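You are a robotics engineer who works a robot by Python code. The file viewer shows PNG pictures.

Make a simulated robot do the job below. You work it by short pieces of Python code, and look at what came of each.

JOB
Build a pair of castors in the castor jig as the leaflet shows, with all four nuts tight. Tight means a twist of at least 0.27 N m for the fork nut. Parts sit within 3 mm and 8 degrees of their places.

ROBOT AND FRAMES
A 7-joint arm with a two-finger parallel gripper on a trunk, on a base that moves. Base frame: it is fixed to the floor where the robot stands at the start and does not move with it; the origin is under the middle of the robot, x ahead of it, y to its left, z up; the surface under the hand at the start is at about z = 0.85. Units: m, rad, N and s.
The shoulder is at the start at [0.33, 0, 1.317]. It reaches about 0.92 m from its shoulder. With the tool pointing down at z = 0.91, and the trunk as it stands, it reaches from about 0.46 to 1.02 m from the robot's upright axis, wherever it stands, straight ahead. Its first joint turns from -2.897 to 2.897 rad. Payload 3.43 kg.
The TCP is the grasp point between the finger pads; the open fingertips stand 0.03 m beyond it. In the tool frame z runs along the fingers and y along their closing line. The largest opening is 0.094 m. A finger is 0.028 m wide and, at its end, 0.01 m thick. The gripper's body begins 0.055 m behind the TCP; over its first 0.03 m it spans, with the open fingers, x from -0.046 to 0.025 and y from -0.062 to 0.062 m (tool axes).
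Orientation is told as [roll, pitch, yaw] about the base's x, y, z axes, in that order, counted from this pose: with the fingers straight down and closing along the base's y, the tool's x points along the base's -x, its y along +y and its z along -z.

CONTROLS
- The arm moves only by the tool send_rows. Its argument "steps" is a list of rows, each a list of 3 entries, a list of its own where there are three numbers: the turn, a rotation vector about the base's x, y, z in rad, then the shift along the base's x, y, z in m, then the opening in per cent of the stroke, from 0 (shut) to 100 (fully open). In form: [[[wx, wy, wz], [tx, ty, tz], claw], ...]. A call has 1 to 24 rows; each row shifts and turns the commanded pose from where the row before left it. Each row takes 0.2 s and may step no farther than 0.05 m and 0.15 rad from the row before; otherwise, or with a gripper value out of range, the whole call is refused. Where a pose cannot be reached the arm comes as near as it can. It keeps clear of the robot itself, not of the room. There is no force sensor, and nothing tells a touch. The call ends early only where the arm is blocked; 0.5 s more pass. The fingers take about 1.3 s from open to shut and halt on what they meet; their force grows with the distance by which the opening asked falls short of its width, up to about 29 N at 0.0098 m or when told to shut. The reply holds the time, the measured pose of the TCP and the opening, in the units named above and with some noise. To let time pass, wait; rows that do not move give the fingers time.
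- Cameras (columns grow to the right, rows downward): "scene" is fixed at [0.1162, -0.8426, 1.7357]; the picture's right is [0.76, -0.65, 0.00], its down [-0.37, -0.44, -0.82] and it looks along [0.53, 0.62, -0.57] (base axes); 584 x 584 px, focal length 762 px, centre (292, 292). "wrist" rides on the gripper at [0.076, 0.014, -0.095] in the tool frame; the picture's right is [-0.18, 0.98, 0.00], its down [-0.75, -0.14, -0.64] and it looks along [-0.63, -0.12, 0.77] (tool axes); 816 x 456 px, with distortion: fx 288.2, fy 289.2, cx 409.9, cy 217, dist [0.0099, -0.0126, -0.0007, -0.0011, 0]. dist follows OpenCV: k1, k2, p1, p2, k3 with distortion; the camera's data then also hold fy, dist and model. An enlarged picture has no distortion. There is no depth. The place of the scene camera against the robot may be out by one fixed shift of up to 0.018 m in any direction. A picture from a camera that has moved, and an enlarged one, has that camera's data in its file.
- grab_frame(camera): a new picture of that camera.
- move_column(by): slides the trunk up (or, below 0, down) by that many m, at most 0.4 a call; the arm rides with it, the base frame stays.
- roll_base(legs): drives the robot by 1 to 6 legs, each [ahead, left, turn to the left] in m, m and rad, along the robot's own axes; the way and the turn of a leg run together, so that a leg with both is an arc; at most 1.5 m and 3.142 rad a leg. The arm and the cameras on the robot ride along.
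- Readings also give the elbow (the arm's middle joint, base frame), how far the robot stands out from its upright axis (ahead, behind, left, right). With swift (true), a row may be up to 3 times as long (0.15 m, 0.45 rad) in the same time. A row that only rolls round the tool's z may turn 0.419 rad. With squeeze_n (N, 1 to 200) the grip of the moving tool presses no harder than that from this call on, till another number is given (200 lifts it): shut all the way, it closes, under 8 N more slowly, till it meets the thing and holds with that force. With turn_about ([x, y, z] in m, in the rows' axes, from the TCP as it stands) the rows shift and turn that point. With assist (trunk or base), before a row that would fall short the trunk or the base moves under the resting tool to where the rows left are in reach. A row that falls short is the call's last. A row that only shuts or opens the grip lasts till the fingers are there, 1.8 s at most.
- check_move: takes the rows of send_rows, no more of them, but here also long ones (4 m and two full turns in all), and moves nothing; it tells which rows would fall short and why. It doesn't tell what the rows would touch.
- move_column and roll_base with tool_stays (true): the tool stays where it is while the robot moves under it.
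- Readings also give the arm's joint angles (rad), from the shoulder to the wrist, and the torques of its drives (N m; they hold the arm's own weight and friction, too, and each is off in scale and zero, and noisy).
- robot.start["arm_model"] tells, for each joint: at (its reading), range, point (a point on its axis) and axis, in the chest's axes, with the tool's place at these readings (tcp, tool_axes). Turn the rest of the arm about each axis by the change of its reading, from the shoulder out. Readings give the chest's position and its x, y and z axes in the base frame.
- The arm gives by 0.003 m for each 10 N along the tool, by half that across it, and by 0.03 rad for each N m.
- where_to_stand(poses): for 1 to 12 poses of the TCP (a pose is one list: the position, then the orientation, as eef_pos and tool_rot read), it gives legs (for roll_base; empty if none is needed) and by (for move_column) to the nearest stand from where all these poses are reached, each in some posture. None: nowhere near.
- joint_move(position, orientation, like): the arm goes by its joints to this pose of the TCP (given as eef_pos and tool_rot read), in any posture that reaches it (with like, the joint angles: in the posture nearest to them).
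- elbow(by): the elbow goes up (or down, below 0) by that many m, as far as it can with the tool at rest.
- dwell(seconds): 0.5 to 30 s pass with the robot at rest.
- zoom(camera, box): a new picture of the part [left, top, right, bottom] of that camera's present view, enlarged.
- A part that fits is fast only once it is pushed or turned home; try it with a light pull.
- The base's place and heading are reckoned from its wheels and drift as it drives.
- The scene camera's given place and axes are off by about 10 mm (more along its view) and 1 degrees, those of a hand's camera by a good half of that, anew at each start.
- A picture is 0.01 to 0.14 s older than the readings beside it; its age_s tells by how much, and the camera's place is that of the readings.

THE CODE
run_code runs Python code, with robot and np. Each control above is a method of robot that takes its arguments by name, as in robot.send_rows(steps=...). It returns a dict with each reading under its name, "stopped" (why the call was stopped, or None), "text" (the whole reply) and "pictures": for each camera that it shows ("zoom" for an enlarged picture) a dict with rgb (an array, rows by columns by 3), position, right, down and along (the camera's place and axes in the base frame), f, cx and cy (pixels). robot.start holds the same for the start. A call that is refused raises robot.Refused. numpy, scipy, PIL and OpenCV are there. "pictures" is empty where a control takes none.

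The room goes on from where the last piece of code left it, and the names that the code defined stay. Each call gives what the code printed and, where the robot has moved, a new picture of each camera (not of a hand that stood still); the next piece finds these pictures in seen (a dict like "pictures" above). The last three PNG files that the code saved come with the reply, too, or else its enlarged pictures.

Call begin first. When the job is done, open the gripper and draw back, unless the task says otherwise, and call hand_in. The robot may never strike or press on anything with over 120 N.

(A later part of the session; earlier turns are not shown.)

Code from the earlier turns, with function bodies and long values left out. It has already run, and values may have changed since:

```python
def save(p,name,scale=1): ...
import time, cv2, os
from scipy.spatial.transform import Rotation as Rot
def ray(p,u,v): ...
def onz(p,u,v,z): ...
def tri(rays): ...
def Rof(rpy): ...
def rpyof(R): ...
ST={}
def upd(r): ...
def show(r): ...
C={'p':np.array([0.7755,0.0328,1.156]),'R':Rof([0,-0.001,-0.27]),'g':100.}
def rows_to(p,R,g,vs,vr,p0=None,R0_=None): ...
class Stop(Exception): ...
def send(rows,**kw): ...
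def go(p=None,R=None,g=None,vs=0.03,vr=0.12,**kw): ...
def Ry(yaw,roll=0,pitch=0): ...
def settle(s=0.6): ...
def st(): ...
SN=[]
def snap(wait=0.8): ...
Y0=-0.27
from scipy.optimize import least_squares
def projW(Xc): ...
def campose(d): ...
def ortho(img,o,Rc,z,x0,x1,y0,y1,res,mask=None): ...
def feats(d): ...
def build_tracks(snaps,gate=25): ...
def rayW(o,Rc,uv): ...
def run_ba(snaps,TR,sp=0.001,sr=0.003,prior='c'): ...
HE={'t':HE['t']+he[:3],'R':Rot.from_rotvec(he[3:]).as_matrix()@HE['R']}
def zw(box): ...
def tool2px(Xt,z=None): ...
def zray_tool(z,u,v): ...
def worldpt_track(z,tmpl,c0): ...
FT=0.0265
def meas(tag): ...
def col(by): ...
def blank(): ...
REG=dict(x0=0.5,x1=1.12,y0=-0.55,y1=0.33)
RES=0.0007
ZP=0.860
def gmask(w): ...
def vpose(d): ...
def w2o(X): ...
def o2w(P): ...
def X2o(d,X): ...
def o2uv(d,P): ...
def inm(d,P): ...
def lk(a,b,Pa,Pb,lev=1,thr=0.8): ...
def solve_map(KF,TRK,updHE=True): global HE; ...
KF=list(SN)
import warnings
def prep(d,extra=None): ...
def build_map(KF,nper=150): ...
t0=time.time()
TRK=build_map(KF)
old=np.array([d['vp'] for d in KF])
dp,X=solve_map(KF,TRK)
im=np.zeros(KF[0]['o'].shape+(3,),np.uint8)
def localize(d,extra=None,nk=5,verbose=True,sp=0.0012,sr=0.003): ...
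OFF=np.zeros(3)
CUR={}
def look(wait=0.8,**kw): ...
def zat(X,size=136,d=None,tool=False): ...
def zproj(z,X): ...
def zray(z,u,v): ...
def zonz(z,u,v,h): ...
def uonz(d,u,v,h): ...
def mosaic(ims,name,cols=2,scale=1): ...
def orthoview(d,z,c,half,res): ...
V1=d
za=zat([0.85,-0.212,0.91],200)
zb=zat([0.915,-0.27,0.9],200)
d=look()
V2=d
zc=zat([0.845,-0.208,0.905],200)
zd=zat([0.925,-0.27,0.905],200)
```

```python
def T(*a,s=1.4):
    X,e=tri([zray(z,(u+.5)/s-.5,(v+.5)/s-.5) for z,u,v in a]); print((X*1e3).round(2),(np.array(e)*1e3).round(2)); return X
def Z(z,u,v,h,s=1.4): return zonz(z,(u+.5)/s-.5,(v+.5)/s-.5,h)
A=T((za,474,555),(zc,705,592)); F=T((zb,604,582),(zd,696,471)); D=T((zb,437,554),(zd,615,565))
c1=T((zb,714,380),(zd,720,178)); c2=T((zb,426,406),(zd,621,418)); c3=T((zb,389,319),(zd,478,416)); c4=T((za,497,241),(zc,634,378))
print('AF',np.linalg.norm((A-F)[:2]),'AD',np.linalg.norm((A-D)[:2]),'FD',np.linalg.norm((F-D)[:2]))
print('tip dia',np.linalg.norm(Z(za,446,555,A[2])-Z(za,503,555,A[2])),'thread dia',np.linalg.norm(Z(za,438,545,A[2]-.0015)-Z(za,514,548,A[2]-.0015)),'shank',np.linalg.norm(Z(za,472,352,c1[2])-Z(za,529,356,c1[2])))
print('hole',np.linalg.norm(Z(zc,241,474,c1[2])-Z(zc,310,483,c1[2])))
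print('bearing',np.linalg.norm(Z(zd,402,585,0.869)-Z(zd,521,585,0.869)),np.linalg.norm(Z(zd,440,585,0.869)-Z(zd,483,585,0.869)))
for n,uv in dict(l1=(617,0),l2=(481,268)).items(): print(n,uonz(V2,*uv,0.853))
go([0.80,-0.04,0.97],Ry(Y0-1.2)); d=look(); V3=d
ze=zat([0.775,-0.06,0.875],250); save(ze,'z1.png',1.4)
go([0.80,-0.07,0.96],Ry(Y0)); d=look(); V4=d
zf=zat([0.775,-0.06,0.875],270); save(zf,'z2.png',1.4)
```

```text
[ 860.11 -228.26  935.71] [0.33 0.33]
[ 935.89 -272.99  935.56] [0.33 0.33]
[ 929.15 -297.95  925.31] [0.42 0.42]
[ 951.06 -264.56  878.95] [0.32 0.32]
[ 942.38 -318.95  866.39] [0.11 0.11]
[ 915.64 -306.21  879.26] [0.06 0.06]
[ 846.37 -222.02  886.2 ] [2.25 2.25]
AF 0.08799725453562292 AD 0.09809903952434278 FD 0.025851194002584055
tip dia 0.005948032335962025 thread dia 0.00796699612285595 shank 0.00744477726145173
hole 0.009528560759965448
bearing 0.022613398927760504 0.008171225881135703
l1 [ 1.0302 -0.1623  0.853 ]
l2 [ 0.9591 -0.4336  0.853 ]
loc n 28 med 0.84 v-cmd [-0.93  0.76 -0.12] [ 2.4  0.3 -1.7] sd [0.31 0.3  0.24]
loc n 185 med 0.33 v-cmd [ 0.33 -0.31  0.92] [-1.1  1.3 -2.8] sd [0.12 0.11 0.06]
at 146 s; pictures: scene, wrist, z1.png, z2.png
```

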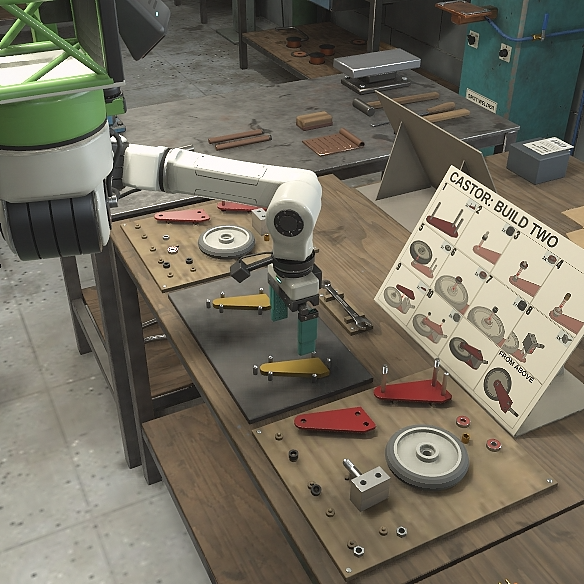

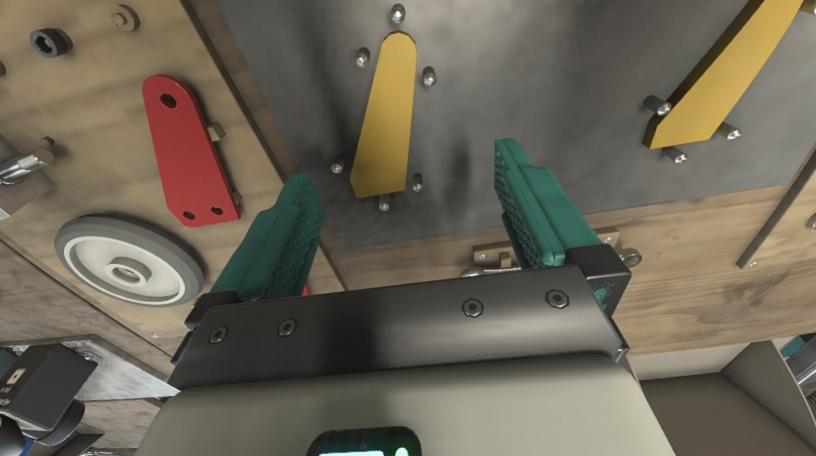

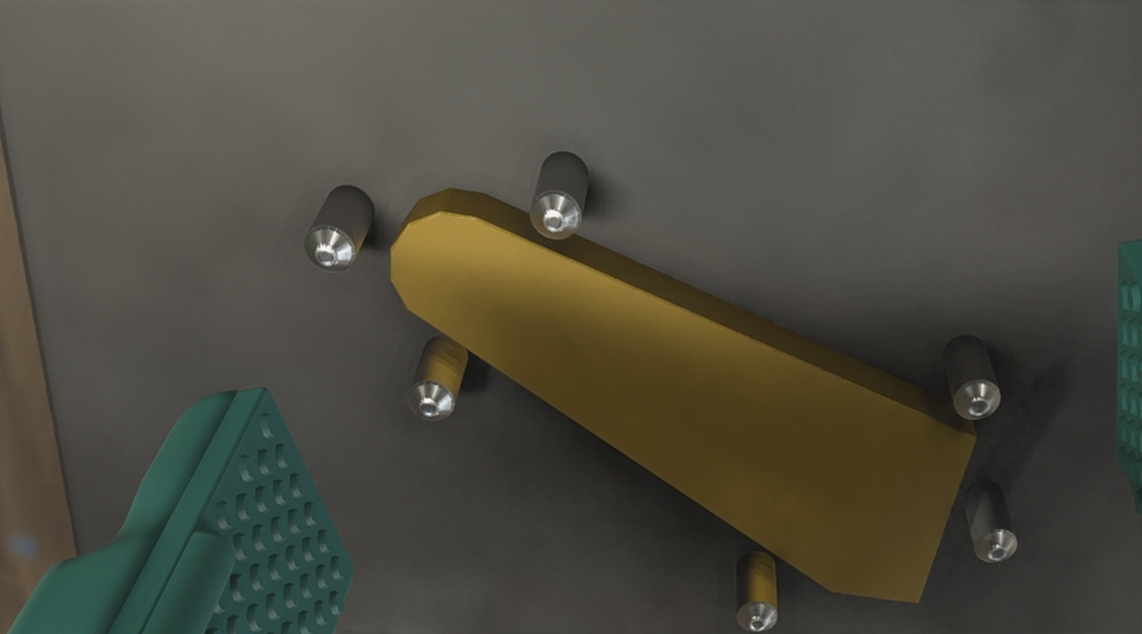

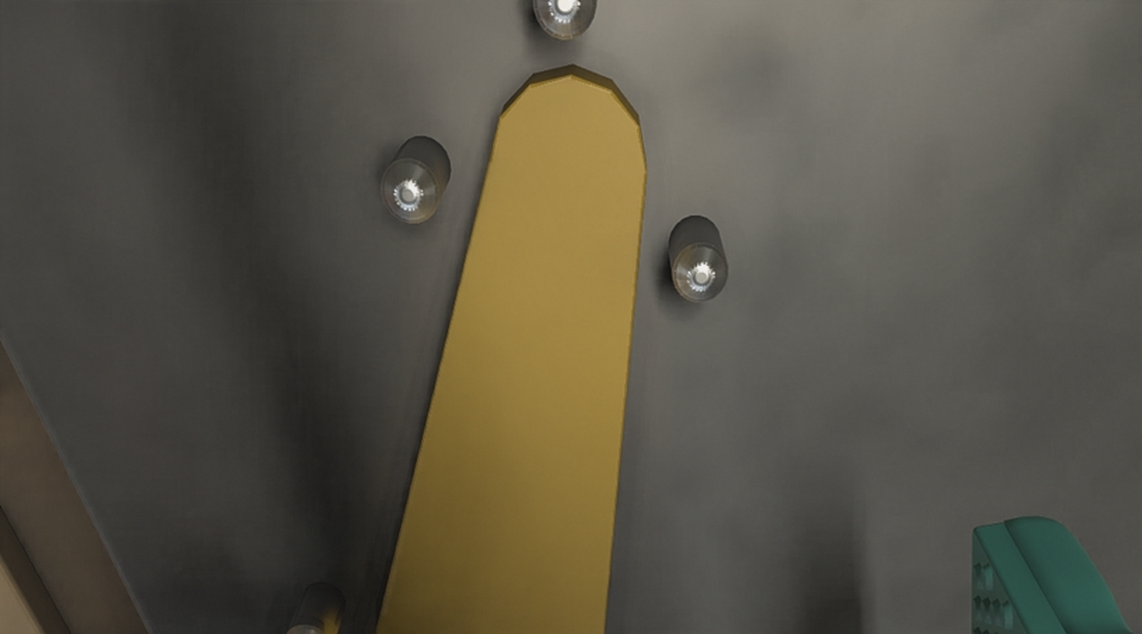

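```python
def prep(d,extra=None):
    o,Rc=vpose(d); m0=gmask(d['w'])
    if extra is not None: m0=np.minimum(m0,extra)
    g=np.log(cv2.cvtColor(d['pic']['rgb'],cv2.COLOR_RGB2GRAY).astype(np.float32)+20)
    im,m,uv,X=ortho(g,o,Rc,ZP,REG['x0'],REG['x1'],REG['y0'],REG['y1'],RES,m0)
    m[np.linalg.norm(X-o,axis=-1)>0.40]=0
    mf=(m>0).astype(np.float32)
    f=cv2.GaussianBlur(im,(0,0),0.8)-cv2.GaussianBlur(im*mf,(0,0),4)/np.maximum(cv2.GaussianBlur(mf,(0,0),4),1e-3)
    f[m==0]=0
    s=np.sqrt(cv2.GaussianBlur(f*f,(0,0),6))
    d['o']=(128+125*np.tanh(f/(s+0.015)/2.5)).astype(np.uint8); d['om']=cv2.erode(m,np.ones((21,21),np.uint8)); d['op']=(o.copy(),Rc.copy())
def near(d,nk,pool=None):
    o,Rc=d['op']
    return sorted([k for k in (pool or KF) if k is not d],key=lambda k:np.linalg.norm(k['op'][0]-o)+0.03*np.linalg.norm(k['op'][1]-Rc))[:nk]
def kf_feats(d,n=260,nk=8):
    P=cv2.goodFeaturesToTrack(d['o'],n,0.05,11,mask=d['om'],blockSize=15)[:,0].astype(float)
    o=d['op'][0]; dirs=o2w(P)-o; dirs/=-dirs[:,2:]
    X0=o+dirs*(o[2]-0.865); zs=[[] for _ in P]
    for k in near(d,nk,[k for k in KF if np.linalg.norm(k['op'][0]-o)>0.02]):
        G=X2o(k,X0); idx=np.where(inm(k,G))[0]
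        Q,ok=lk(d,k,P[idx],G[idx],lev=1,thr=0.75)
        ok_=k['op'][0]
        for i,q in zip(idx[ok],Q[ok]):
            a=dirs[i]/np.linalg.norm(dirs[i]); b=o2w(q)-ok_; b/=np.linalg.norm(b); ang=np.linalg.norm(np.cross(a,b))
            if ang<0.07: continue
            X,e=tri([(o,a),(ok_,b)])
            if e[0]<0.0005: zs[i].append((X[2],ang))
    z=np.full(len(P),0.865); sz=np.full(len(P),0.02)
    for i,l in enumerate(zs):
        if l:
            l=np.array(l); z[i]=np.median(l[:,0]); sz[i]=np.hypot(0.0004/l[:,1].max(),np.std(l[:,0]) if len(l)>1 else 0.004)
    keep=(z>0.84)&(z<0.90)
    d['P']=P[keep]; d['X']=(o+dirs*(o[2]-z)[:,None])[keep]; d['sz']=sz[keep]
def localize(d,extra=None,nk=4,verbose=True,sp=0.0012,sr=0.002,pool=None):
    d['vp']=d['cp'].copy()+OFF; d['vR']=d['cR'].copy()
    prep(d,extra)
    o,Rc=d['op']; ks=near(d,nk,pool)
    x=np.zeros(6); pp=d['cp']+OFF
    rR=Rot.from_matrix(np.array([d['cR'],d['rR']])).mean([0.4,0.6]).as_matrix()
    def pose(x): return pp+x[:3],Rot.from_rotvec(x[3:]).as_matrix()@rR
    for it in range(2):
        XX=[];UV=[];SG=[]
        p,R=pose(x); o2=p+R@HE['t']; R2=R@HE['R']
        for k in ks:
            Xk=k['X']; Pk=k['P']
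            dirs=((Xk-o2)@R2)@Rc.T
            G=w2o(o+dirs*((ZP-o[2])/dirs[:,2])[:,None]); idx=np.where(inm(d,G))[0]
            Q,ok=lk(k,d,Pk[idx],G[idx],lev=1 if it==0 else 0,thr=0.75)
            if ok.sum():
                Xs=Xk[idx][ok]; XX.append(Xs); UV.append(o2uv(d,Q[ok]))
                a=Xs-o2; b=Xs-k['op'][0]; r=np.linalg.norm(a,axis=1); ang=np.linalg.norm(np.cross(a,b),axis=1)/r/np.linalg.norm(b,axis=1)
                SG.append(np.sqrt(0.17**2+(300*ang*k['sz'][idx][ok]/np.abs(a[:,2]))**2+(2.0*ang)**2))
        if not XX: print('no features'); d['n']=0; d['sd']=np.ones(6); return d
        XX=np.concatenate(XX);UV=np.concatenate(UV);SG=np.concatenate(SG)[:,None]
        def f(x,c):
            p,R=pose(x); e=(projW((XX-(p+R@HE['t']))@(R@HE['R']))-UV)/SG
            n=np.linalg.norm(e,axis=1,keepdims=True)+1e-9
            return np.concatenate([(e*np.sqrt(np.log1p((n/c)**2))/(n/c)).ravel()*0.7,x[:3]/sp,x[3:]/sr])
        for c in (5,1.5): s=least_squares(f,x,x_scale=1e-3,args=(c,)); x=s.x
    d['vp'],d['vR']=pose(x); d['n']=len(XX)
    p,R=pose(x); e=np.linalg.norm(projW((XX-(p+R@HE['t']))@(R@HE['R']))-UV,axis=1)
    cov=np.linalg.inv(s.jac.T@s.jac); d['sd']=np.sqrt(np.diag(cov)); d['extra']=extra
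    if verbose: print('loc n',len(XX),'med %.2f'%np.median(e),'v-cmd',((d['vp']-d['cp'])*1e3).round(2),(Rot.from_matrix(d['vR']@d['cR'].T).as_rotvec()*1e3).round(1),'sd',(d['sd'][:3]*1e3).round(2))
    return d
def add_kf(d=None):
    d=d or CUR['d']; prep(d,d.get('extra')); kf_feats(d); KF.append(d)
t0=time.time()
for d in KF: prep(d)
for d in KF: kf_feats(d)
print(time.time()-t0,[len(d['P']) for d in KF])
for d in (V1,V2,V3,V4):
    print('old',((d['vp']-d['cp'])*1e3).round(2)); localize(d); localize(d,nk=8)
for i in (6,19,20,21,22,23,24):
    d=dict(KF[i]); print('kf',((d['vp']-d['cp'])*1e3).round(2)); localize(d,pool=[k for j,k in enumerate(KF) if j!=i])
print(time.time()-t0); blank()
```

```text
Traceback (most recent call last):
  File "code26", line 70, in <module>
    for d in KF: kf_feats(d)
                 ~~~~~~~~^^^
  File "code26", line 17, in kf_feats
    P=cv2.goodFeaturesToTrack(d['o'],n,0.05,11,mask=d['om'],blockSize=15)[:,0].astype(float)
      ~~~~~~~~~~~~~~~~~~~~~~~~~~~~~~~~~~~~~~~~~~~~~~~~~~~~~~~~~~~~~~~~~~~^^^^^
TypeError: 'NoneType' object is not subscriptable
at 146 s; pictures: none, as the robot has not moved
```

```python
KF=[k for k in KF if (k['om']>0).sum()>3000]; print(len(KF))
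t0=time.time()
for d in KF: kf_feats(d)
print(time.time()-t0,[len(d['P']) for d in KF])
for d in (V1,V2,V3,V4):
    print('old',((d['vp']-d['cp'])*1e3).round(2)); localize(d); localize(d,nk=8)
for i in (5,18,19,20,21,22,23):
    d=dict(KF[i]); print('kf',((d['vp']-d['cp'])*1e3).round(2)); localize(d,pool=[k for j,k in enumerate(KF) if j!=i])
print(time.time()-t0); blank()
```

```text
32
14.807729959487915 [260, 260, 185, 219, 260, 260, 260, 259, 182, 225, 256, 217, 253, 259, 260, 226, 220, 257, 243, 260, 260, 260, 260, 260, 259, 260, 260, 167, 182, 187, 260, 255]
old [-0.82 -1.06  0.39]
loc n 327 med 0.45 v-cmd [-1.36 -1.56  0.69] [ 0.1 -1.1  1.6] sd [0.09 0.07 0.04]
loc n 459 med 0.73 v-cmd [-1.36 -1.55  0.69] [ 0.1 -1.1  1.6] sd [0.09 0.06 0.04]
old [-1.29 -0.68  0.68]
loc n 143 med 1.68 v-cmd [-1.28 -0.43  0.36] [-1.9 -2.4 -0.2] sd [0.35 0.33 0.49]
loc n 221 med 1.59 v-cmd [-1.24 -0.36  0.46] [-1.9 -2.5 -0.1] sd [0.31 0.3  0.41]
old [-0.93  0.76 -0.12]
loc n 97 med 0.86 v-cmd [-1.36  0.24 -0.45] [ 2.2 -1.  -0. ] sd [0.28 0.3  0.33]
loc n 143 med 0.68 v-cmd [-1.35  0.31 -0.47] [ 2.1 -1.1 -0.3] sd [0.26 0.28 0.3 ]
old [ 0.33 -0.31  0.92]
loc n 234 med 0.49 v-cmd [ 0.41 -0.09  0.85] [-1.9  1.1 -3.1] sd [0.09 0.08 0.04]
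loc n 336 med 0.43 v-cmd [ 0.4  -0.11  0.87] [-1.8  1.1 -3.1] sd [0.09 0.08 0.04]
kf [-1.04 -0.6   0.52]
loc n 212 med 0.35 v-cmd [-1.12 -0.72  0.6 ] [-0.9 -0.2 -0.9] sd [0.15 0.13 0.07]
kf [0.14 0.13 0.45]
loc n 182 med 0.35 v-cmd [0.04 0.06 0.53] [2.1 0.2 0.5] sd [0.09 0.08 0.07]
kf [ 0.55  0.36 -1.42]
loc n 258 med 0.27 v-cmd [ 0.45  0.51 -1.53] [1.8 0.8 0.3] sd [0.12 0.1  0.06]
kf [ 0.72 -0.71 -0.17]
loc n 142 med 0.23 v-cmd [ 0.83 -0.73 -0.17] [2.2 1.4 0.5] sd [0.18 0.16 0.13]
kf [-0.47  0.98  0.45]
loc n 140 med 0.36 v-cmd [-0.54  0.93  0.54] [2.8 0.4 0.4] sd [0.15 0.15 0.09]
kf [-0.16  0.07 -1.09]
loc n 65 med 0.31 v-cmd [ 0.01  0.   -1.14] [ 3.6 -2.5  3.4] sd [0.19 0.22 0.31]
kf [0.3  0.43 0.58]
loc n 128 med 0.86 v-cmd [0.23 0.34 0.53] [-0.1  2.2 -1.9] sd [0.24 0.23 0.32]
30.172257661819458
at 146 s; pictures: none.png
```

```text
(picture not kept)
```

```python
from scipy.ndimage import map_coordinates
def repose(z,d): z['o'],z['Rc']=vpose(d); z['tp']=d['vp']; z['tR']=d['vR']
for z,d in ((za,V1),(zb,V1),(zc,V2),(zd,V2),(ze,V3),(zf,V4)): repose(z,d)
def circ(c,r,o=None,side=0,n=48,lim=0.05):
    a=np.linspace(0,2*np.pi,n,endpoint=False); u=np.stack([np.cos(a),np.sin(a),0*a],1)
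    P=np.array(c)+r*u; Tn=np.stack([-np.sin(a),np.cos(a),0*a],1); w=np.ones(n)
    if side:
        v=(o-np.array(c))*[1,1,0]; v/=np.linalg.norm(v); w=((u@v)*side>lim)*1.
    return P,Tn,w
def seg(a,b,n=12,m=0.08):
    a=np.array(a,float);b=np.array(b,float); s=np.linspace(m,1-m,n)[:,None]; t=(b-a)/np.linalg.norm(b-a)
    return a+s*(b-a),np.tile(t,(n,1)),np.ones(n)
def sil(c,r,z0,z1,o,n=8):
    v=np.array([o[0]-c[0],o[1]-c[1]]); L=np.linalg.norm(v); a0=np.arctan2(v[1],v[0]); da=np.arccos(min(r/L,1))
    return cat([seg([c[0]+r*np.cos(a),c[1]+r*np.sin(a),z0],[c[0]+r*np.cos(a),c[1]+r*np.sin(a),z1],n) for a in (a0+da,a0-da)])
def cat(L): return tuple(np.concatenate([l[i] for l in L]) for i in range(3))
def zprep(z):
    if 'F' not in z:
        rgb=z['rgb'].astype(np.float32); z['F']=cv2.GaussianBlur(np.log(rgb+25),(0,0),1.0)
        hsv=cv2.cvtColor(cv2.GaussianBlur(z['rgb'],(0,0),1.2),cv2.COLOR_RGB2HSV)
        teal=((hsv[...,0]>70)&(hsv[...,0]<95)&(hsv[...,1]>75)&(hsv[...,2]>14)).astype(np.uint8)
        teal=cv2.morphologyEx(teal,cv2.MORPH_OPEN,np.ones((5,5),np.uint8))
        z['teal']=cv2.dilate(teal,np.ones((7,7),np.uint8))
def edges(z,P,Tn,rad,minmag=0.012):
    zprep(z)
    uv=zproj(z,P); t=zproj(z,P+1e-4*Tn)-uv; t/=np.linalg.norm(t,axis=1,keepdims=True)+1e-12; n=np.stack([-t[:,1],t[:,0]],1)
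    s=np.arange(-rad-1,rad+1.01,0.5); H,W_=z['F'].shape[:2]
    prof=0
    for k in (-2,0,2):
        Q=uv[:,None]+s[None,:,None]*n[:,None]+k*t[:,None]
        prof=prof+np.stack([map_coordinates(z['F'][...,c],[Q[...,1],Q[...,0]],order=1,mode='nearest') for c in range(3)],-1)/3
    g=np.linalg.norm(prof[:,2:]-prof[:,:-2],axis=-1)/np.sqrt(3); ss=s[1:-1]
    pk=np.zeros_like(g); pk[:,1:-1]=np.where((g[:,1:-1]>=g[:,2:])&(g[:,1:-1]>g[:,:-2]),g[:,1:-1],0)
    i=np.clip((np.sqrt(pk)*np.exp(-0.5*(ss/(0.9*rad))**2)).argmax(1),1,len(ss)-2); a=np.arange(len(P))
    den=g[a,i-1]-2*g[a,i]+g[a,i+1]; off=ss[i]+0.25*(g[a,i-1]-g[a,i+1])/np.where(np.abs(den)>1e-9,den,-1)
    E=uv+np.clip(off,-rad-1,rad+1)[:,None]*n
    ok=(pk[a,i]>minmag)&(E[:,0]>3)&(E[:,1]>3)&(E[:,0]<W_-4)&(E[:,1]<H-4)
    ok[ok]=z['teal'][E[ok,1].astype(int),E[ok,0].astype(int)]==0
    return E,n,ok*np.minimum(1,pk[a,i]/0.05)**0.5
def efit(model,x0,views,sig,rads=(10,6,3,2),verbose=True):
    x0=np.array(x0,float); sig=np.array(sig,float); x=x0.copy(); fr=sig>0
    for rad in rads:
        M=[]
        for z in views:
            P,Tn,w=model(x,z['o']); E,n,ww=edges(z,P,Tn,rad); M.append((E,n,ww*w))
        def f(y):
            xx=x0.copy(); xx[fr]=x0[fr]+y*sig[fr]; out=[]
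            for z,(E,n,w) in zip(views,M):
                e=((zproj(z,model(xx,z['o'])[0])-E)*n).sum(1); c=rad/3
                out.append(w*np.sign(e)*c*np.sqrt(np.log1p((e/c)**2)))
            return np.concatenate(out+[y*1.0])
        s=least_squares(f,(x-x0)[fr]/sig[fr],diff_step=None); x[fr]=x0[fr]+s.x*sig[fr]
    res=[]
    for z,(E,n,w) in zip(views,M):
        P,Tn,w0=model(x,z['o']); e=((zproj(z,P)-E)*n).sum(1); res.append((int((w>0).sum()),int((w0>0).sum()),round(float(np.median(np.abs(e[w>0]))) if (w>0).any() else -1,2)))
    if verbose: print('fit',(x*1e3).round(2),res)
    return x
def draw(z,model,x,crop=None,scale=1.5,col=(0,255,0),im=None):
    im=cv2.resize(z['rgb'],None,fx=scale,fy=scale,interpolation=cv2.INTER_CUBIC) if im is None else im
    P,Tn,w=model(x,z['o']); uv=(zproj(z,P[w>0])+.5)*scale-.5
    for u,v in uv:
        if abs(u)<5000 and abs(v)<5000: cv2.circle(im,(int(u*16),int(v*16)),14,col,-1,cv2.LINE_AA,4)
    if crop:
        c=np.median(uv,0); l=int(np.clip(c[0]-crop/2,0,max(0,im.shape[1]-crop))); t=int(np.clip(c[1]-crop/2,0,max(0,im.shape[0]-crop))); im=im[t:t+crop,l:l+crop]
    return im
def P2W(pose,xy,z):
    c,s=np.cos(pose[2]),np.sin(pose[2]); return np.array([pose[0]+c*xy[0]-s*xy[1],pose[1]+s*xy[0]+c*xy[1],z])
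def W2P(pose,X):
    c,s=np.cos(pose[2]),np.sin(pose[2]); v=np.array(X)[:2]-pose[:2]; return np.array([c*v[0]+s*v[1],-s*v[0]+c*v[1]])
A=T((za,474,555),(zc,705,592)); F=T((zb,604,582),(zd,696,471)); D=T((zb,437,554),(zd,615,565))
c1=T((zb,714,380),(zd,720,178)); c3=T((zb,389,319),(zd,478,416))
PB=np.array([A[0],A[1],np.arctan2(*(F-A)[1::-1])+np.arctan2(23,85)])
print(PB,[ (W2P(PB,X)*1e3).round(1) for X in (F,D,c1,c3)])
for u,v in [(393,317),(414,277),(452,251),(497,241),(541,250),(578,274),(605,311),(613,355),(586,634),(309,634)]: print((W2P(PB,Z(za,u,v,0.879))*1e3).round(1),end=' ')
print(); print((W2P(PB,Z(zb,426,406,0.879))*1e3).round(1),(W2P(PB,Z(zd,621,418,0.879))*1e3).round(1))
print('jig')
T((ze,324,256),(zf,565,4)); T((ze,554,222),(zf,701,277)); T((ze,429,407),(zf,408,195)); 
T((ze,391,250),(zf,571,76));T((ze,391,281),(zf,532,85))
for u,v in [(324,256),(554,222),(429,407),(981,405),(998,549),(758,621)]: print(Z(ze,u,v,0.882)*1e3)
for u,v in [(976,437),(920,602),(832,592)]: print(Z(ze,u,v,0.872)*1e3)
blank()
```

```text
[ 860.06 -228.79  934.71] [0.06 0.06]
[ 936.3 -273.7  934.7] [0. 0.]
[ 929.52 -298.79  924.43] [0.13 0.13]
[ 951.32 -264.93  878.32] [0.02 0.02]
[ 915.84 -306.86  878.47] [0.18 0.18]
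[ 0.8601 -0.2288 -0.2681] [array([ 85.4, -23.1]), array([ 85.5, -49.1]), array([ 97.6, -10.7]), array([ 74.5, -60.5])]
[ -8.1 -12. ] [-12.4  -8.1] [-14.6  -2.6] [-14.8   3.3] [-12.7   8.5] [-9.  12.5] [-3.8 15. ] [ 1.9 15. ] [41.5  3.6] [ 34.  -36.3] 
[ 93.4 -60.3] [ 97.7 -56.1]
jig
[739.82 -42.32 884.2 ] [0.17 0.17]
[776.04 -39.91 883.87] [0.24 0.24]
[749.39 -71.12 883.2 ] [0.19 0.19]
[747.77 -45.86 875.96] [0.26 0.26]
[746.44 -51.02 876.18] [0.35 0.35]
[739.1213 -43.4394 882.    ]
[775.8653 -40.9278 882.    ]
[749.1289 -72.0124 882.    ]
[842.7993 -79.7364 882.    ]
[ 847.2115 -111.4887  882.    ]
[ 801.5284 -125.3178  882.    ]
[843.9487 -92.954  872.    ]
[ 834.1443 -131.9204  872.    ]
[ 816.4904 -127.702   872.    ]
at 146 s; pictures: none.png
```

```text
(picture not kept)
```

```python
PLY=np.array([(1.9,15),(97.6,-10.7),(97.6,-56.1),(93.4,-60.4),(74.5,-60.5),(-8.1,-12.2),(-12.4,-8.1),(-14.7,-2.6),(-14.8,3.3),(-12.7,8.5),(-9,12.5),(-3.8,15)])*1e-3
def plate_edges(pose,z,inset=0,which=(0,1,3,4),n=(24,12,4,24)):
    L=[]
    for i,k in zip(which,n):
        a,b=PLY[i],PLY[(i+1)%len(PLY)]; t=(b-a)/np.linalg.norm(b-a); nn=np.array([t[1],-t[0]])*inset
        L.append(seg(P2W(pose,a+nn,z),P2W(pose,b+nn,z),k,0.15))
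    return cat(L)
def m_pad(x,o): return cat([plate_edges(x[:3],x[3],x[4]),tuple(a[14:34] for a in circ([x[0],x[1],x[3]],0.0149-x[4]))])
zg=zat([0.83,-0.11,0.876],200)
x=efit(m_pad,[0.7575,-0.0495,-0.268,0.8755,0.0045],[ze,zf,zg],[.003,.003,.03,.001,.001],rads=(25,15,8,4,2))
JB=x[:3].copy(); PADZ=x[3]
pins=[Z(ze,u,v,0.8838) for u,v in [(324,256),(554,222),(429,407),(981,405),(998,549),(758,621)]]
def dist_out(q):
    best=[]
    for i in range(len(PLY)):
        a,b=PLY[i],PLY[(i+1)%len(PLY)]; t=(b-a); s=np.clip((q-a)@t/(t@t),0,1); best.append(np.linalg.norm(q-a-s*t))
    return min(best)
def m_pin(x,o): return cat([circ(x[:3],x[3],n=24),sil(x[:2],x[3],0.865,x[2],o,5)])
ims=[draw(z,m_pad,x,scale=1) for z in (ze,zf,zg)]
for X in pins:
    y=efit(m_pin,[X[0],X[1],0.881,0.004],[z for z in (ze,zf,zg)],[.001,.001,.001,.0005],rads=(6,4,2),verbose=False)
    q=W2P(JB,y); print((q*1e3).round(1),(y[2:]*1e3).round(2),'gap',round((dist_out(q)-y[3])*1e3,2))
    ims=[draw(z,m_pin,y,scale=1,im=im,col=(255,0,255)) for z,im in zip((ze,zf,zg),ims)]
mosaic(ims,'z1.png')
```

```text
fit [ 757.1   -51.58 -252.95  875.62    4.45] [(75, 84, 0.35), (45, 84, 0.12), (26, 84, 0.2)]
[-19.    4.6] [881.17   3.72] gap 0.64
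[15.4 16.1] [881.27   3.93] gap 0.65
[ -2.5 -20.6] [881.04   3.63] gap 0.8
[89.1 -5. ] [881.52   3.96] gap -0.62
[101.6 -34.9] [881.55   3.96] gap 0.0
[ 61.1 -59.6] [880.98   3.98] gap 2.03
at 146 s; pictures: z1.png
```

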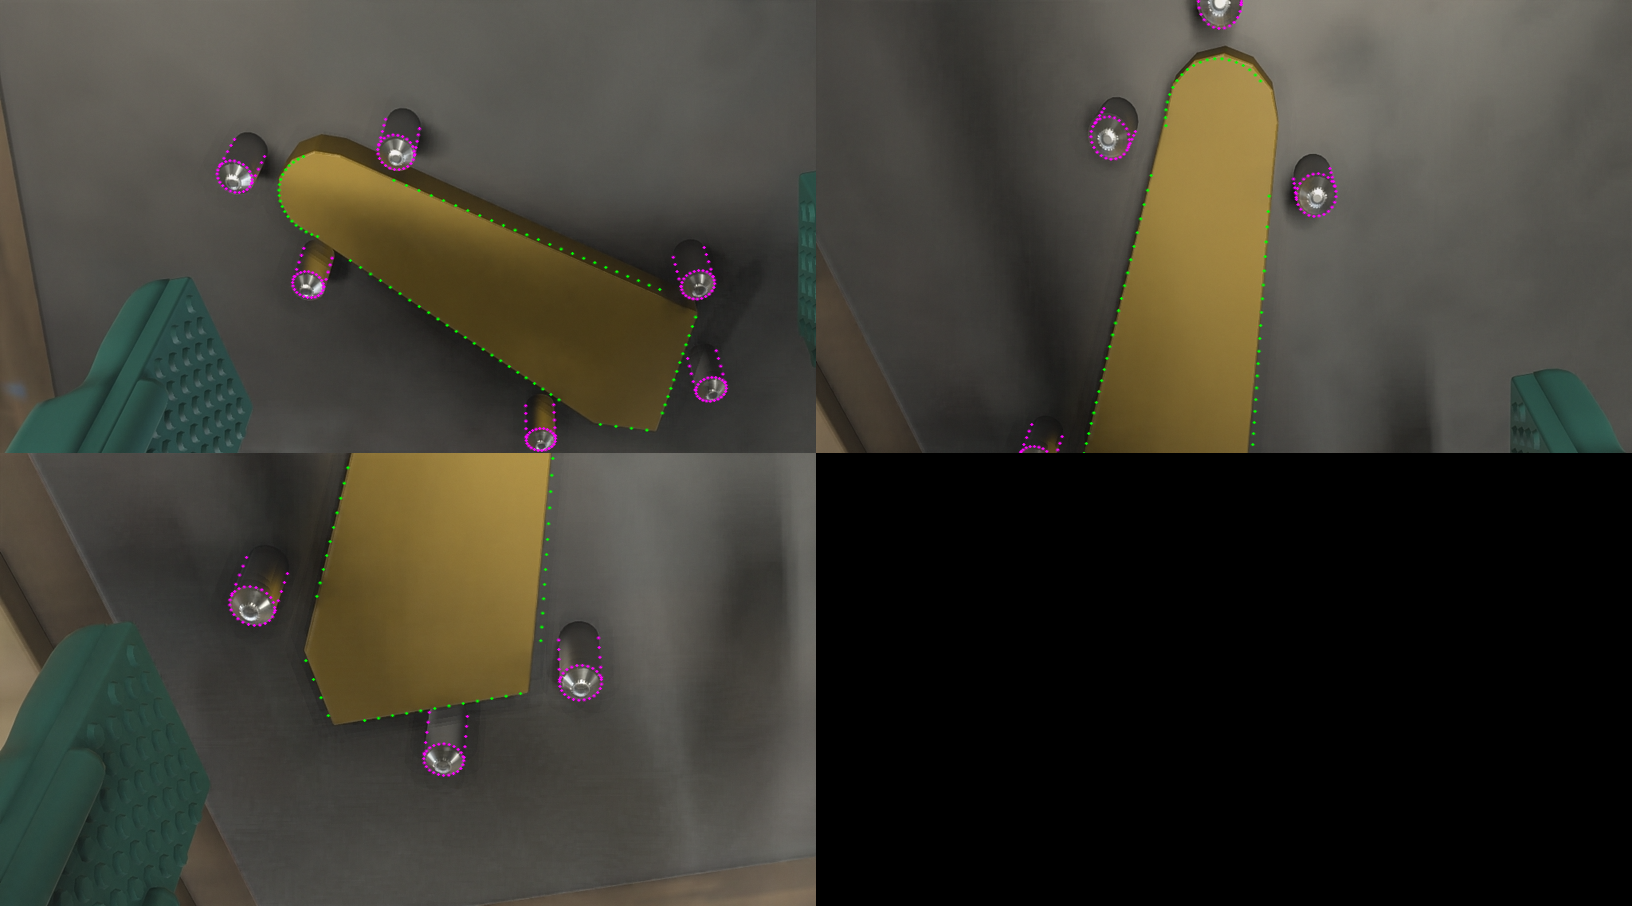

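```python
PINS=[efit(m_pin,[X[0],X[1],0.8812,0.004],[ze,zf,zg],[.001,.001,.0003,0],rads=(6,4,2),verbose=False)[:2] for X in pins]
def nestfit(PINS,J0):
    s=least_squares(lambda x:[(dist_out(W2P(x[:3],p))-0.004-x[3])*1e3 for p in PINS],list(J0)+[0.0005],x_scale=[1e-3,1e-3,1e-2,1e-3]); print(s.x,s.fun); return s.x[:3]
JB=nestfit(PINS,JB); PINL=np.array([W2P(JB,p) for p in PINS]); print(PINL*1e3)
x_,y_=PLY[:,0],PLY[:,1]; cr=x_*np.roll(y_,-1)-np.roll(x_,-1)*y_; Ar=cr.sum()/2; cen=np.array([((x_+np.roll(x_,-1))*cr).sum(),((y_+np.roll(y_,-1))*cr).sum()])/6/Ar
V=abs(Ar)*0.005; com=(cen*V+np.array([.0854,-.0231])*2.8e-6+np.array([.0854,-.0491])*2.3e-6)/(V+7.9e-6)
BIS=np.radians(-22.7); eb=np.array([np.cos(BIS),np.sin(BIS)]); nb=np.array([-eb[1],eb[0]])
print('area',Ar,'top com s,n',cen@eb,cen@nb,'base com',com@eb,com@nb,'pins s',PINL@eb)
ims=[orthoview(d,0.8734,c,0.085,0.00033) for d,c in ((V2,(0.9,-0.255)),(KF[26],(0.9,-0.255)),(V4,(0.76,-0.21)),(V2,(0.76,-0.21)),(KF[28],(0.76,-0.21)),(KF[27],(0.9,-0.255)))]
mosaic(ims,'z1.png',3)
```

```text
[ 0.7571 -0.0515 -0.2692  0.0007] [-0.0489  0.0091  0.0184  0.0378 -0.0392  0.0228]
[[-19.3274   4.2115]
 [ 15.1588  16.2813]
 [ -2.2182 -21.0671]
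 [ 89.2208  -3.5782]
 [102.2279 -33.3236]
 [ 62.1099 -58.6879]]
area -0.0048595750000000005 top com s,n 0.05263525972596516 -0.00035190418035424727 base com 0.05432867768674274 -0.00013432551622164548 pins s [-0.0195  0.0077  0.0061  0.0837  0.1072  0.0799]
at 146 s; pictures: z1.png
```

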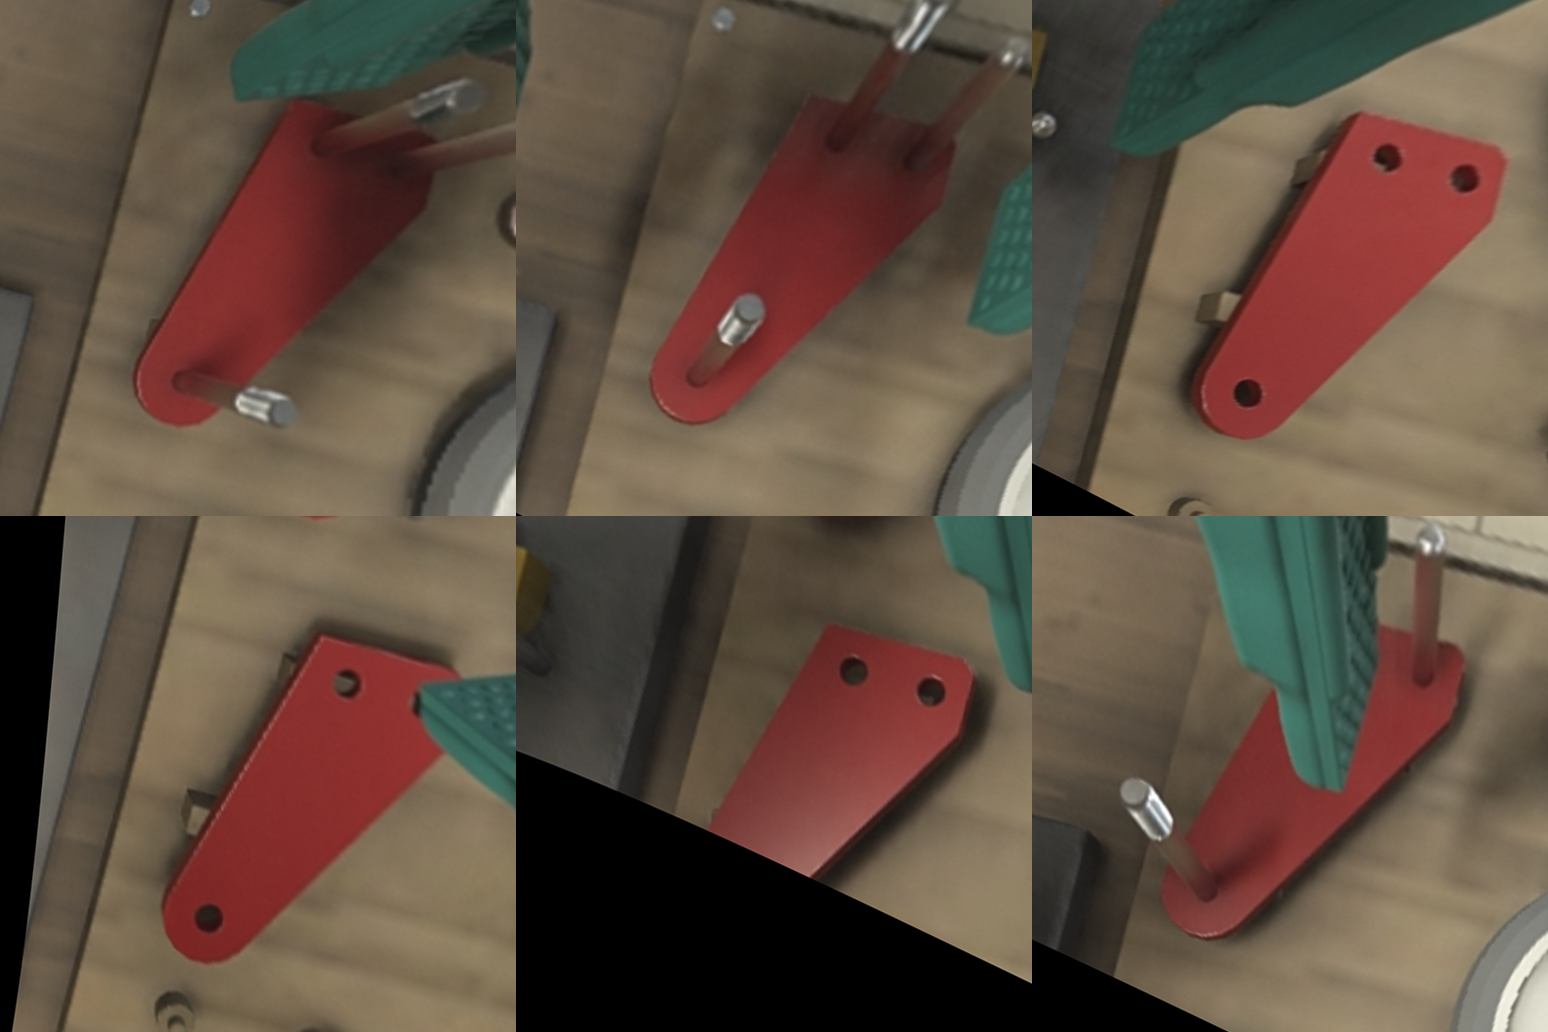

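```python
def pct(w): return float(np.clip(w/0.094*100,0,100))
def servo(p,R=None,tol=0.0005,tolz=0.0008,n=8,off=None,extra=None,verbose=True,gain=0.8,rtol=0.004):
    # brings the tool point 'off' (tool frame) to p, as seen by the localiser
    off=np.zeros(3) if off is None else np.array(off); p=np.array(p,float); R=C['R'].copy() if R is None else R
    for i in range(n+1):
        d=look(0.6,verbose=False,extra=extra); e=d['vp']+d['vR']@off-p; er=Rot.from_matrix(d['vR']@R.T).as_rotvec()
        if verbose: print(' servo',i,(e*1e3).round(2),(er*1e3).round(1),'n',d['n'],'sd',(d['sd'][:3].max()*1e3).round(2))
        if np.linalg.norm(e[:2])<tol and abs(e[2])<tolz and abs(er[2])<rtol*1.5 or i==n: break
        if d['sd'][:3].max()>0.0008 or np.linalg.norm(e)>0.006: print('poor localisation'); break
        c=-gain*e
        if abs(e[2])<tolz*0.6: c[2]=0
        er[np.abs(er)<rtol]=0
        Rn=Rot.from_rotvec(-0.7*er).as_matrix()@C['R']
        go(C['p']+c+C['R']@off-Rn@off,Rn)
    return e
SAFE=0.985
def travel(p,R,g=None,zs=None):
    zs=max(SAFE if zs is None else zs,p[2])
    if C['p'][2]<zs-1e-4: go([C['p'][0],C['p'][1],zs],vs=0.02)
    go([p[0],p[1],zs],R,g)
def plate_grasp(pose,s): return P2W(pose,eb*s,0)[:2],pose[2]+BIS
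xy,yaw=plate_grasp(PB,0.045)
travel([*xy,0.985],Ry(yaw),pct(0.064)); go([*xy,0.93],vs=0.015); d=look(); add_kf()
go([*xy,0.869+FT]-0.6*(d['vp']-d['cp']),vs=0.008)
servo([*xy,0.869+FT],Ry(yaw),tol=0.0007)
z1=zat([0,0,0.022],260,tool=True)
def m_base(x,o):
    L=[plate_edges(x[:3],x[3],0,(0,4),(24,24))]
    for q,h in (((0,0),0.0563),((.0854,-.0231),0.0563),((.0854,-.0491),0.046)):
        c=P2W(x[:3],q,x[3]+h); L+=[sil(c,0.00375,x[3]+0.004,x[3]+0.038,o,8)]
    return cat(L)
save(draw(z1,m_base,[*PB,0.8784],scale=1.4),'z1.png')
```

```text
loc n 141 med 1.48 v-cmd [-0.47 -0.92  0.98] [ 2.6 -2.7  1.5] sd [0.17 0.14 0.22]
 servo 0 [-0.86 -0.69 -0.3 ] [ 2.9 -2.3  1.7] n 156 sd 0.09
 servo 1 [ 0.05  0.14 -0.8 ] [ 2.4 -2.3  1.4] n 155 sd 0.09
at 154 s; pictures: scene, wrist, z1.png
```

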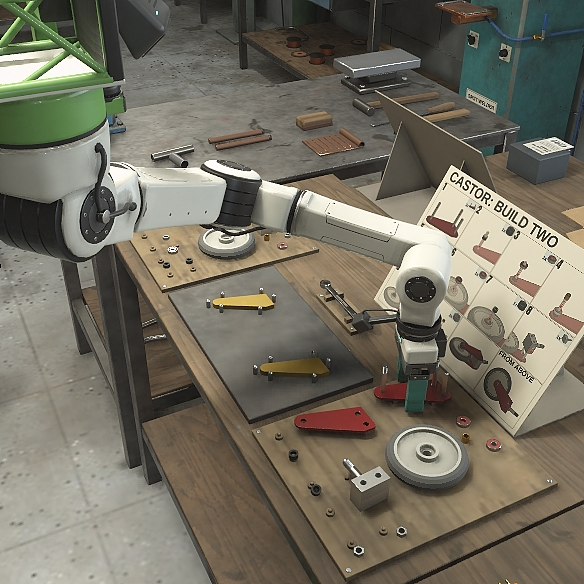

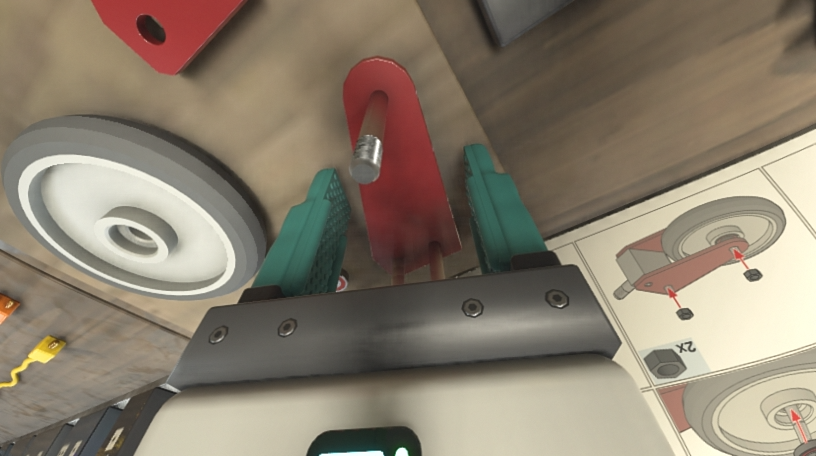

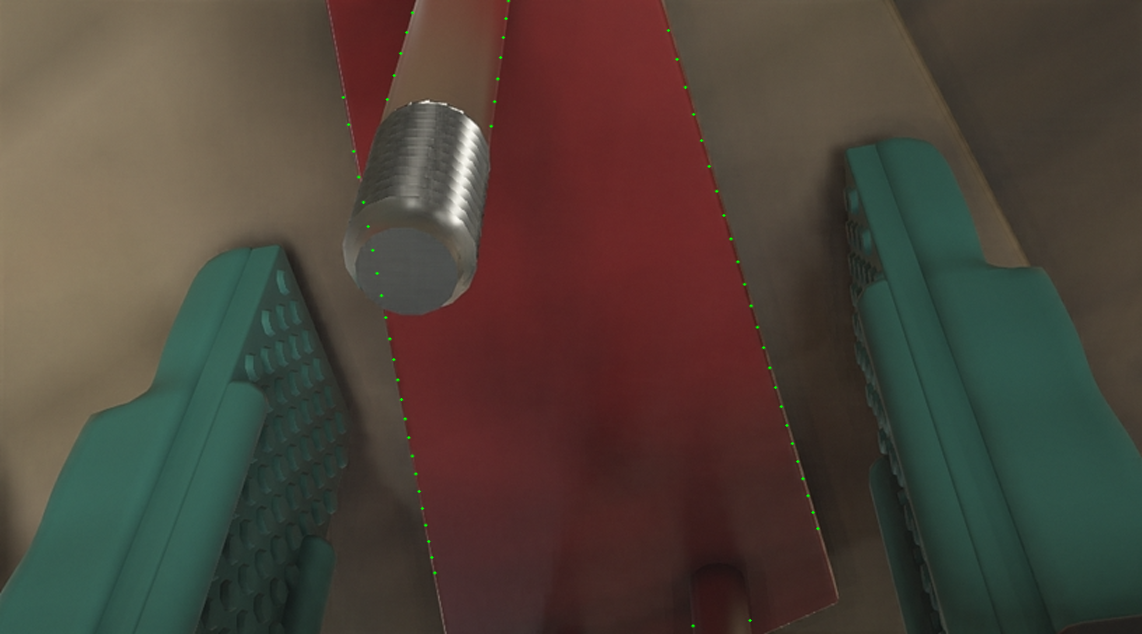

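```python
def grip(f=200): 
    r=send([[[0,0,0],[0,0,0],0.]],squeeze_n=f); settle(0.8); print('grip w',ST['w'])
def xf(model):
    # wraps an object-frame model(o) into a 6-dof world model x=[t,rotvec]
    def m(x,o):
        R=Rot.from_rotvec(x[3:6]).as_matrix(); P,Tn,w=model((o-x[:3])@R); return P@R.T+x[:3],Tn@R.T,w
    return m
O3=np.zeros(3)
def o_base(o):
    L=[plate_edges(O3,0,0.0001,(0,4),(24,24))]+[seg([*PLY[i],0],[*PLY[(i+1)%12],0],2,0.3) for i in range(5,12)]
    L+=[sil((0,0),0.00375,0.002,0.038,o,10),circ([0,0,0.0563],0.003,n=24),sil((0,0),0.004,0.042,0.054,o,4),circ([0,0,0],0.00375,o,1,n=24),sil((.0854,-.0231),0.00375,0.003,0.02,o,6),sil((.0854,-.0491),0.00375,0.003,0.02,o,6)]
    return cat(L)
M_BASE=xf(o_base)
def inhand(x,z):
    R=Rot.from_rotvec(x[3:6]).as_matrix(); return z['tR'].T@(x[:3]-z['tp']), z['tR'].T@R
def fromhand(H,d): return np.concatenate([d['vp']+d['vR']@H[0],Rot.from_matrix(d['vR']@H[1]).as_rotvec()])
def zplate(): return [zat([0.045,0,0.01],230,tool=True),zat([-0.012,0,0.022],230,tool=True)]
zs=zplate(); x=efit(M_BASE,[PB[0],PB[1],0.8784,0,0,PB[2]],zs,[.002]*3+[.01]*3,rads=(8,4,2)); H0=inhand(x,zs[0]); print(H0[0]*1e3)
grip()
go(C['p']+[0,0,0.015],vs=0.004); d=look()
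zs=zplate(); x=efit(M_BASE,fromhand(H0,d),zs,[.003]*3+[.05]*3,rads=(20,10,5,3,2)); H=inhand(x,zs[0]); print(H[0]*1e3,ST['w'])
mosaic([draw(z,M_BASE,x,scale=1) for z in zs],'z1.png')
```

```text
fit [ 859.97 -228.35  878.46    3.95    1.93 -271.58] [(70, 150, 0.36), (80, 150, 0.47)]
[45.292   0.1615 16.233 ]
grip w 0.0447
loc n 204 med 1.58 v-cmd [-0.56 -0.18 -0.37] [ 3.1 -0.3  1.7] sd [0.08 0.06 0.07]
fit [ 861.02 -227.31  893.51    1.4     1.88 -267.97] [(68, 149, 0.23), (68, 149, 0.67)]
[44.8887  0.8092 16.1099] 0.0447
at 159 s; pictures: scene, wrist, z1.png
```

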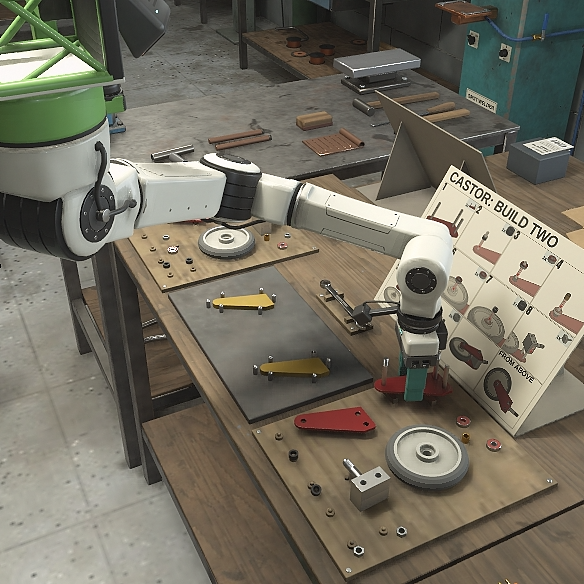

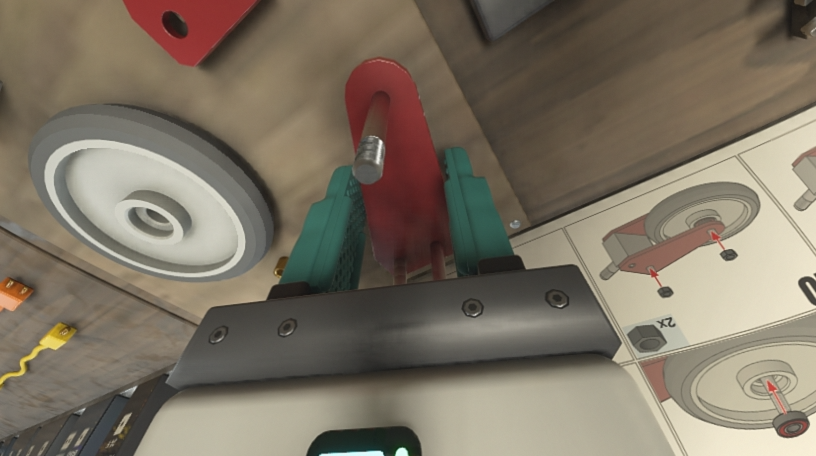

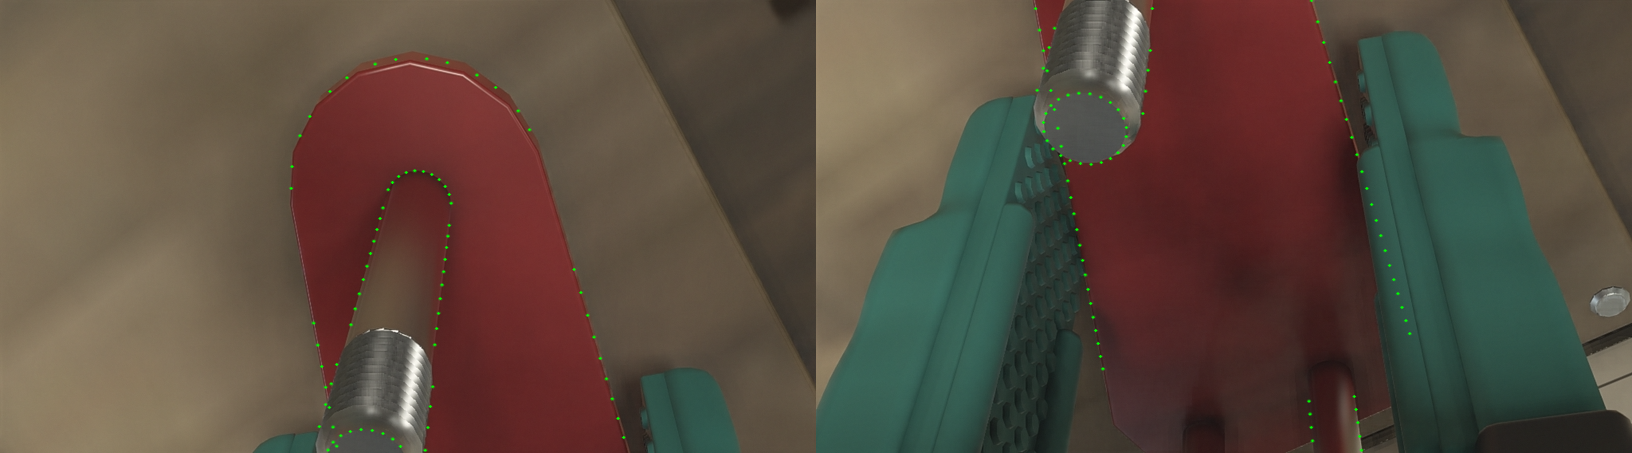

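```python
def Rz(a): return Rot.from_euler('z',a).as_matrix()
def toolfor(H,p,Robj):
    R=Robj@H[1].T; return np.array(p)-R@H[0],R
p,R=toolfor(H,[JB[0],JB[1],0.8925],Rz(JB[2]))
go([C['p'][0],C['p'][1],0.96],vs=0.015); go([p[0],p[1],0.96],R,vs=0.025); go(p+[0,0,0.01],vs=0.012); d=look()
zs=zplate(); x=efit(M_BASE,fromhand(H,d),zs,[.002]*3+[.03]*3,rads=(10,5,3,2)); H=inhand(x,zs[0]); print(H[0]*1e3)
p,R=toolfor(H,[JB[0],JB[1],0.8915],Rz(JB[2])); go(p,R,vs=0.005)
servo([JB[0],JB[1],0.8915],R,off=H[0])
zs=zplate(); x=efit(M_BASE,fromhand(H,CUR['d']),zs,[.002]*3+[.03]*3,rads=(6,3,2))
def m_pins(x,o): return cat([m_pin([p[0],p[1],0.8812,0.004],o) for p in PINS])
mosaic([draw(z,m_pins,x,scale=1,im=draw(z,M_BASE,x,scale=1),col=(255,0,255)) for z in zs],'z1.png'); print(JB)
```

```text
loc n 101 med 0.67 v-cmd [ 0.6   0.64 -0.49] [2.  0.8 2.4] sd [0.16 0.18 0.11]
fit [ 757.66  -51.03  901.5     4.8     2.76 -265.6 ] [(70, 150, 0.49), (67, 150, 0.47)]
[44.7478  0.7584 16.7046]
 servo 0 [ 0.24 -0.4   0.82] [3.8 1.9 2.6] n 95 sd 0.21
 servo 1 [-0.13  0.5  -0.21] [3.5 2.1 2. ] n 94 sd 0.21
 servo 2 [-0.03 -1.04 -0.89] [4.1 1.6 2.8] n 93 sd 0.21
 servo 3 [0.09 0.46 0.36] [3.1 1.3 2.4] n 93 sd 0.21
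fit [ 757.16  -51.03  891.88    2.72    1.22 -266.64] [(68, 150, 0.48), (67, 150, 0.48)]
[ 0.7571 -0.0515 -0.2692]
at 169 s; pictures: scene, wrist, z1.png
```

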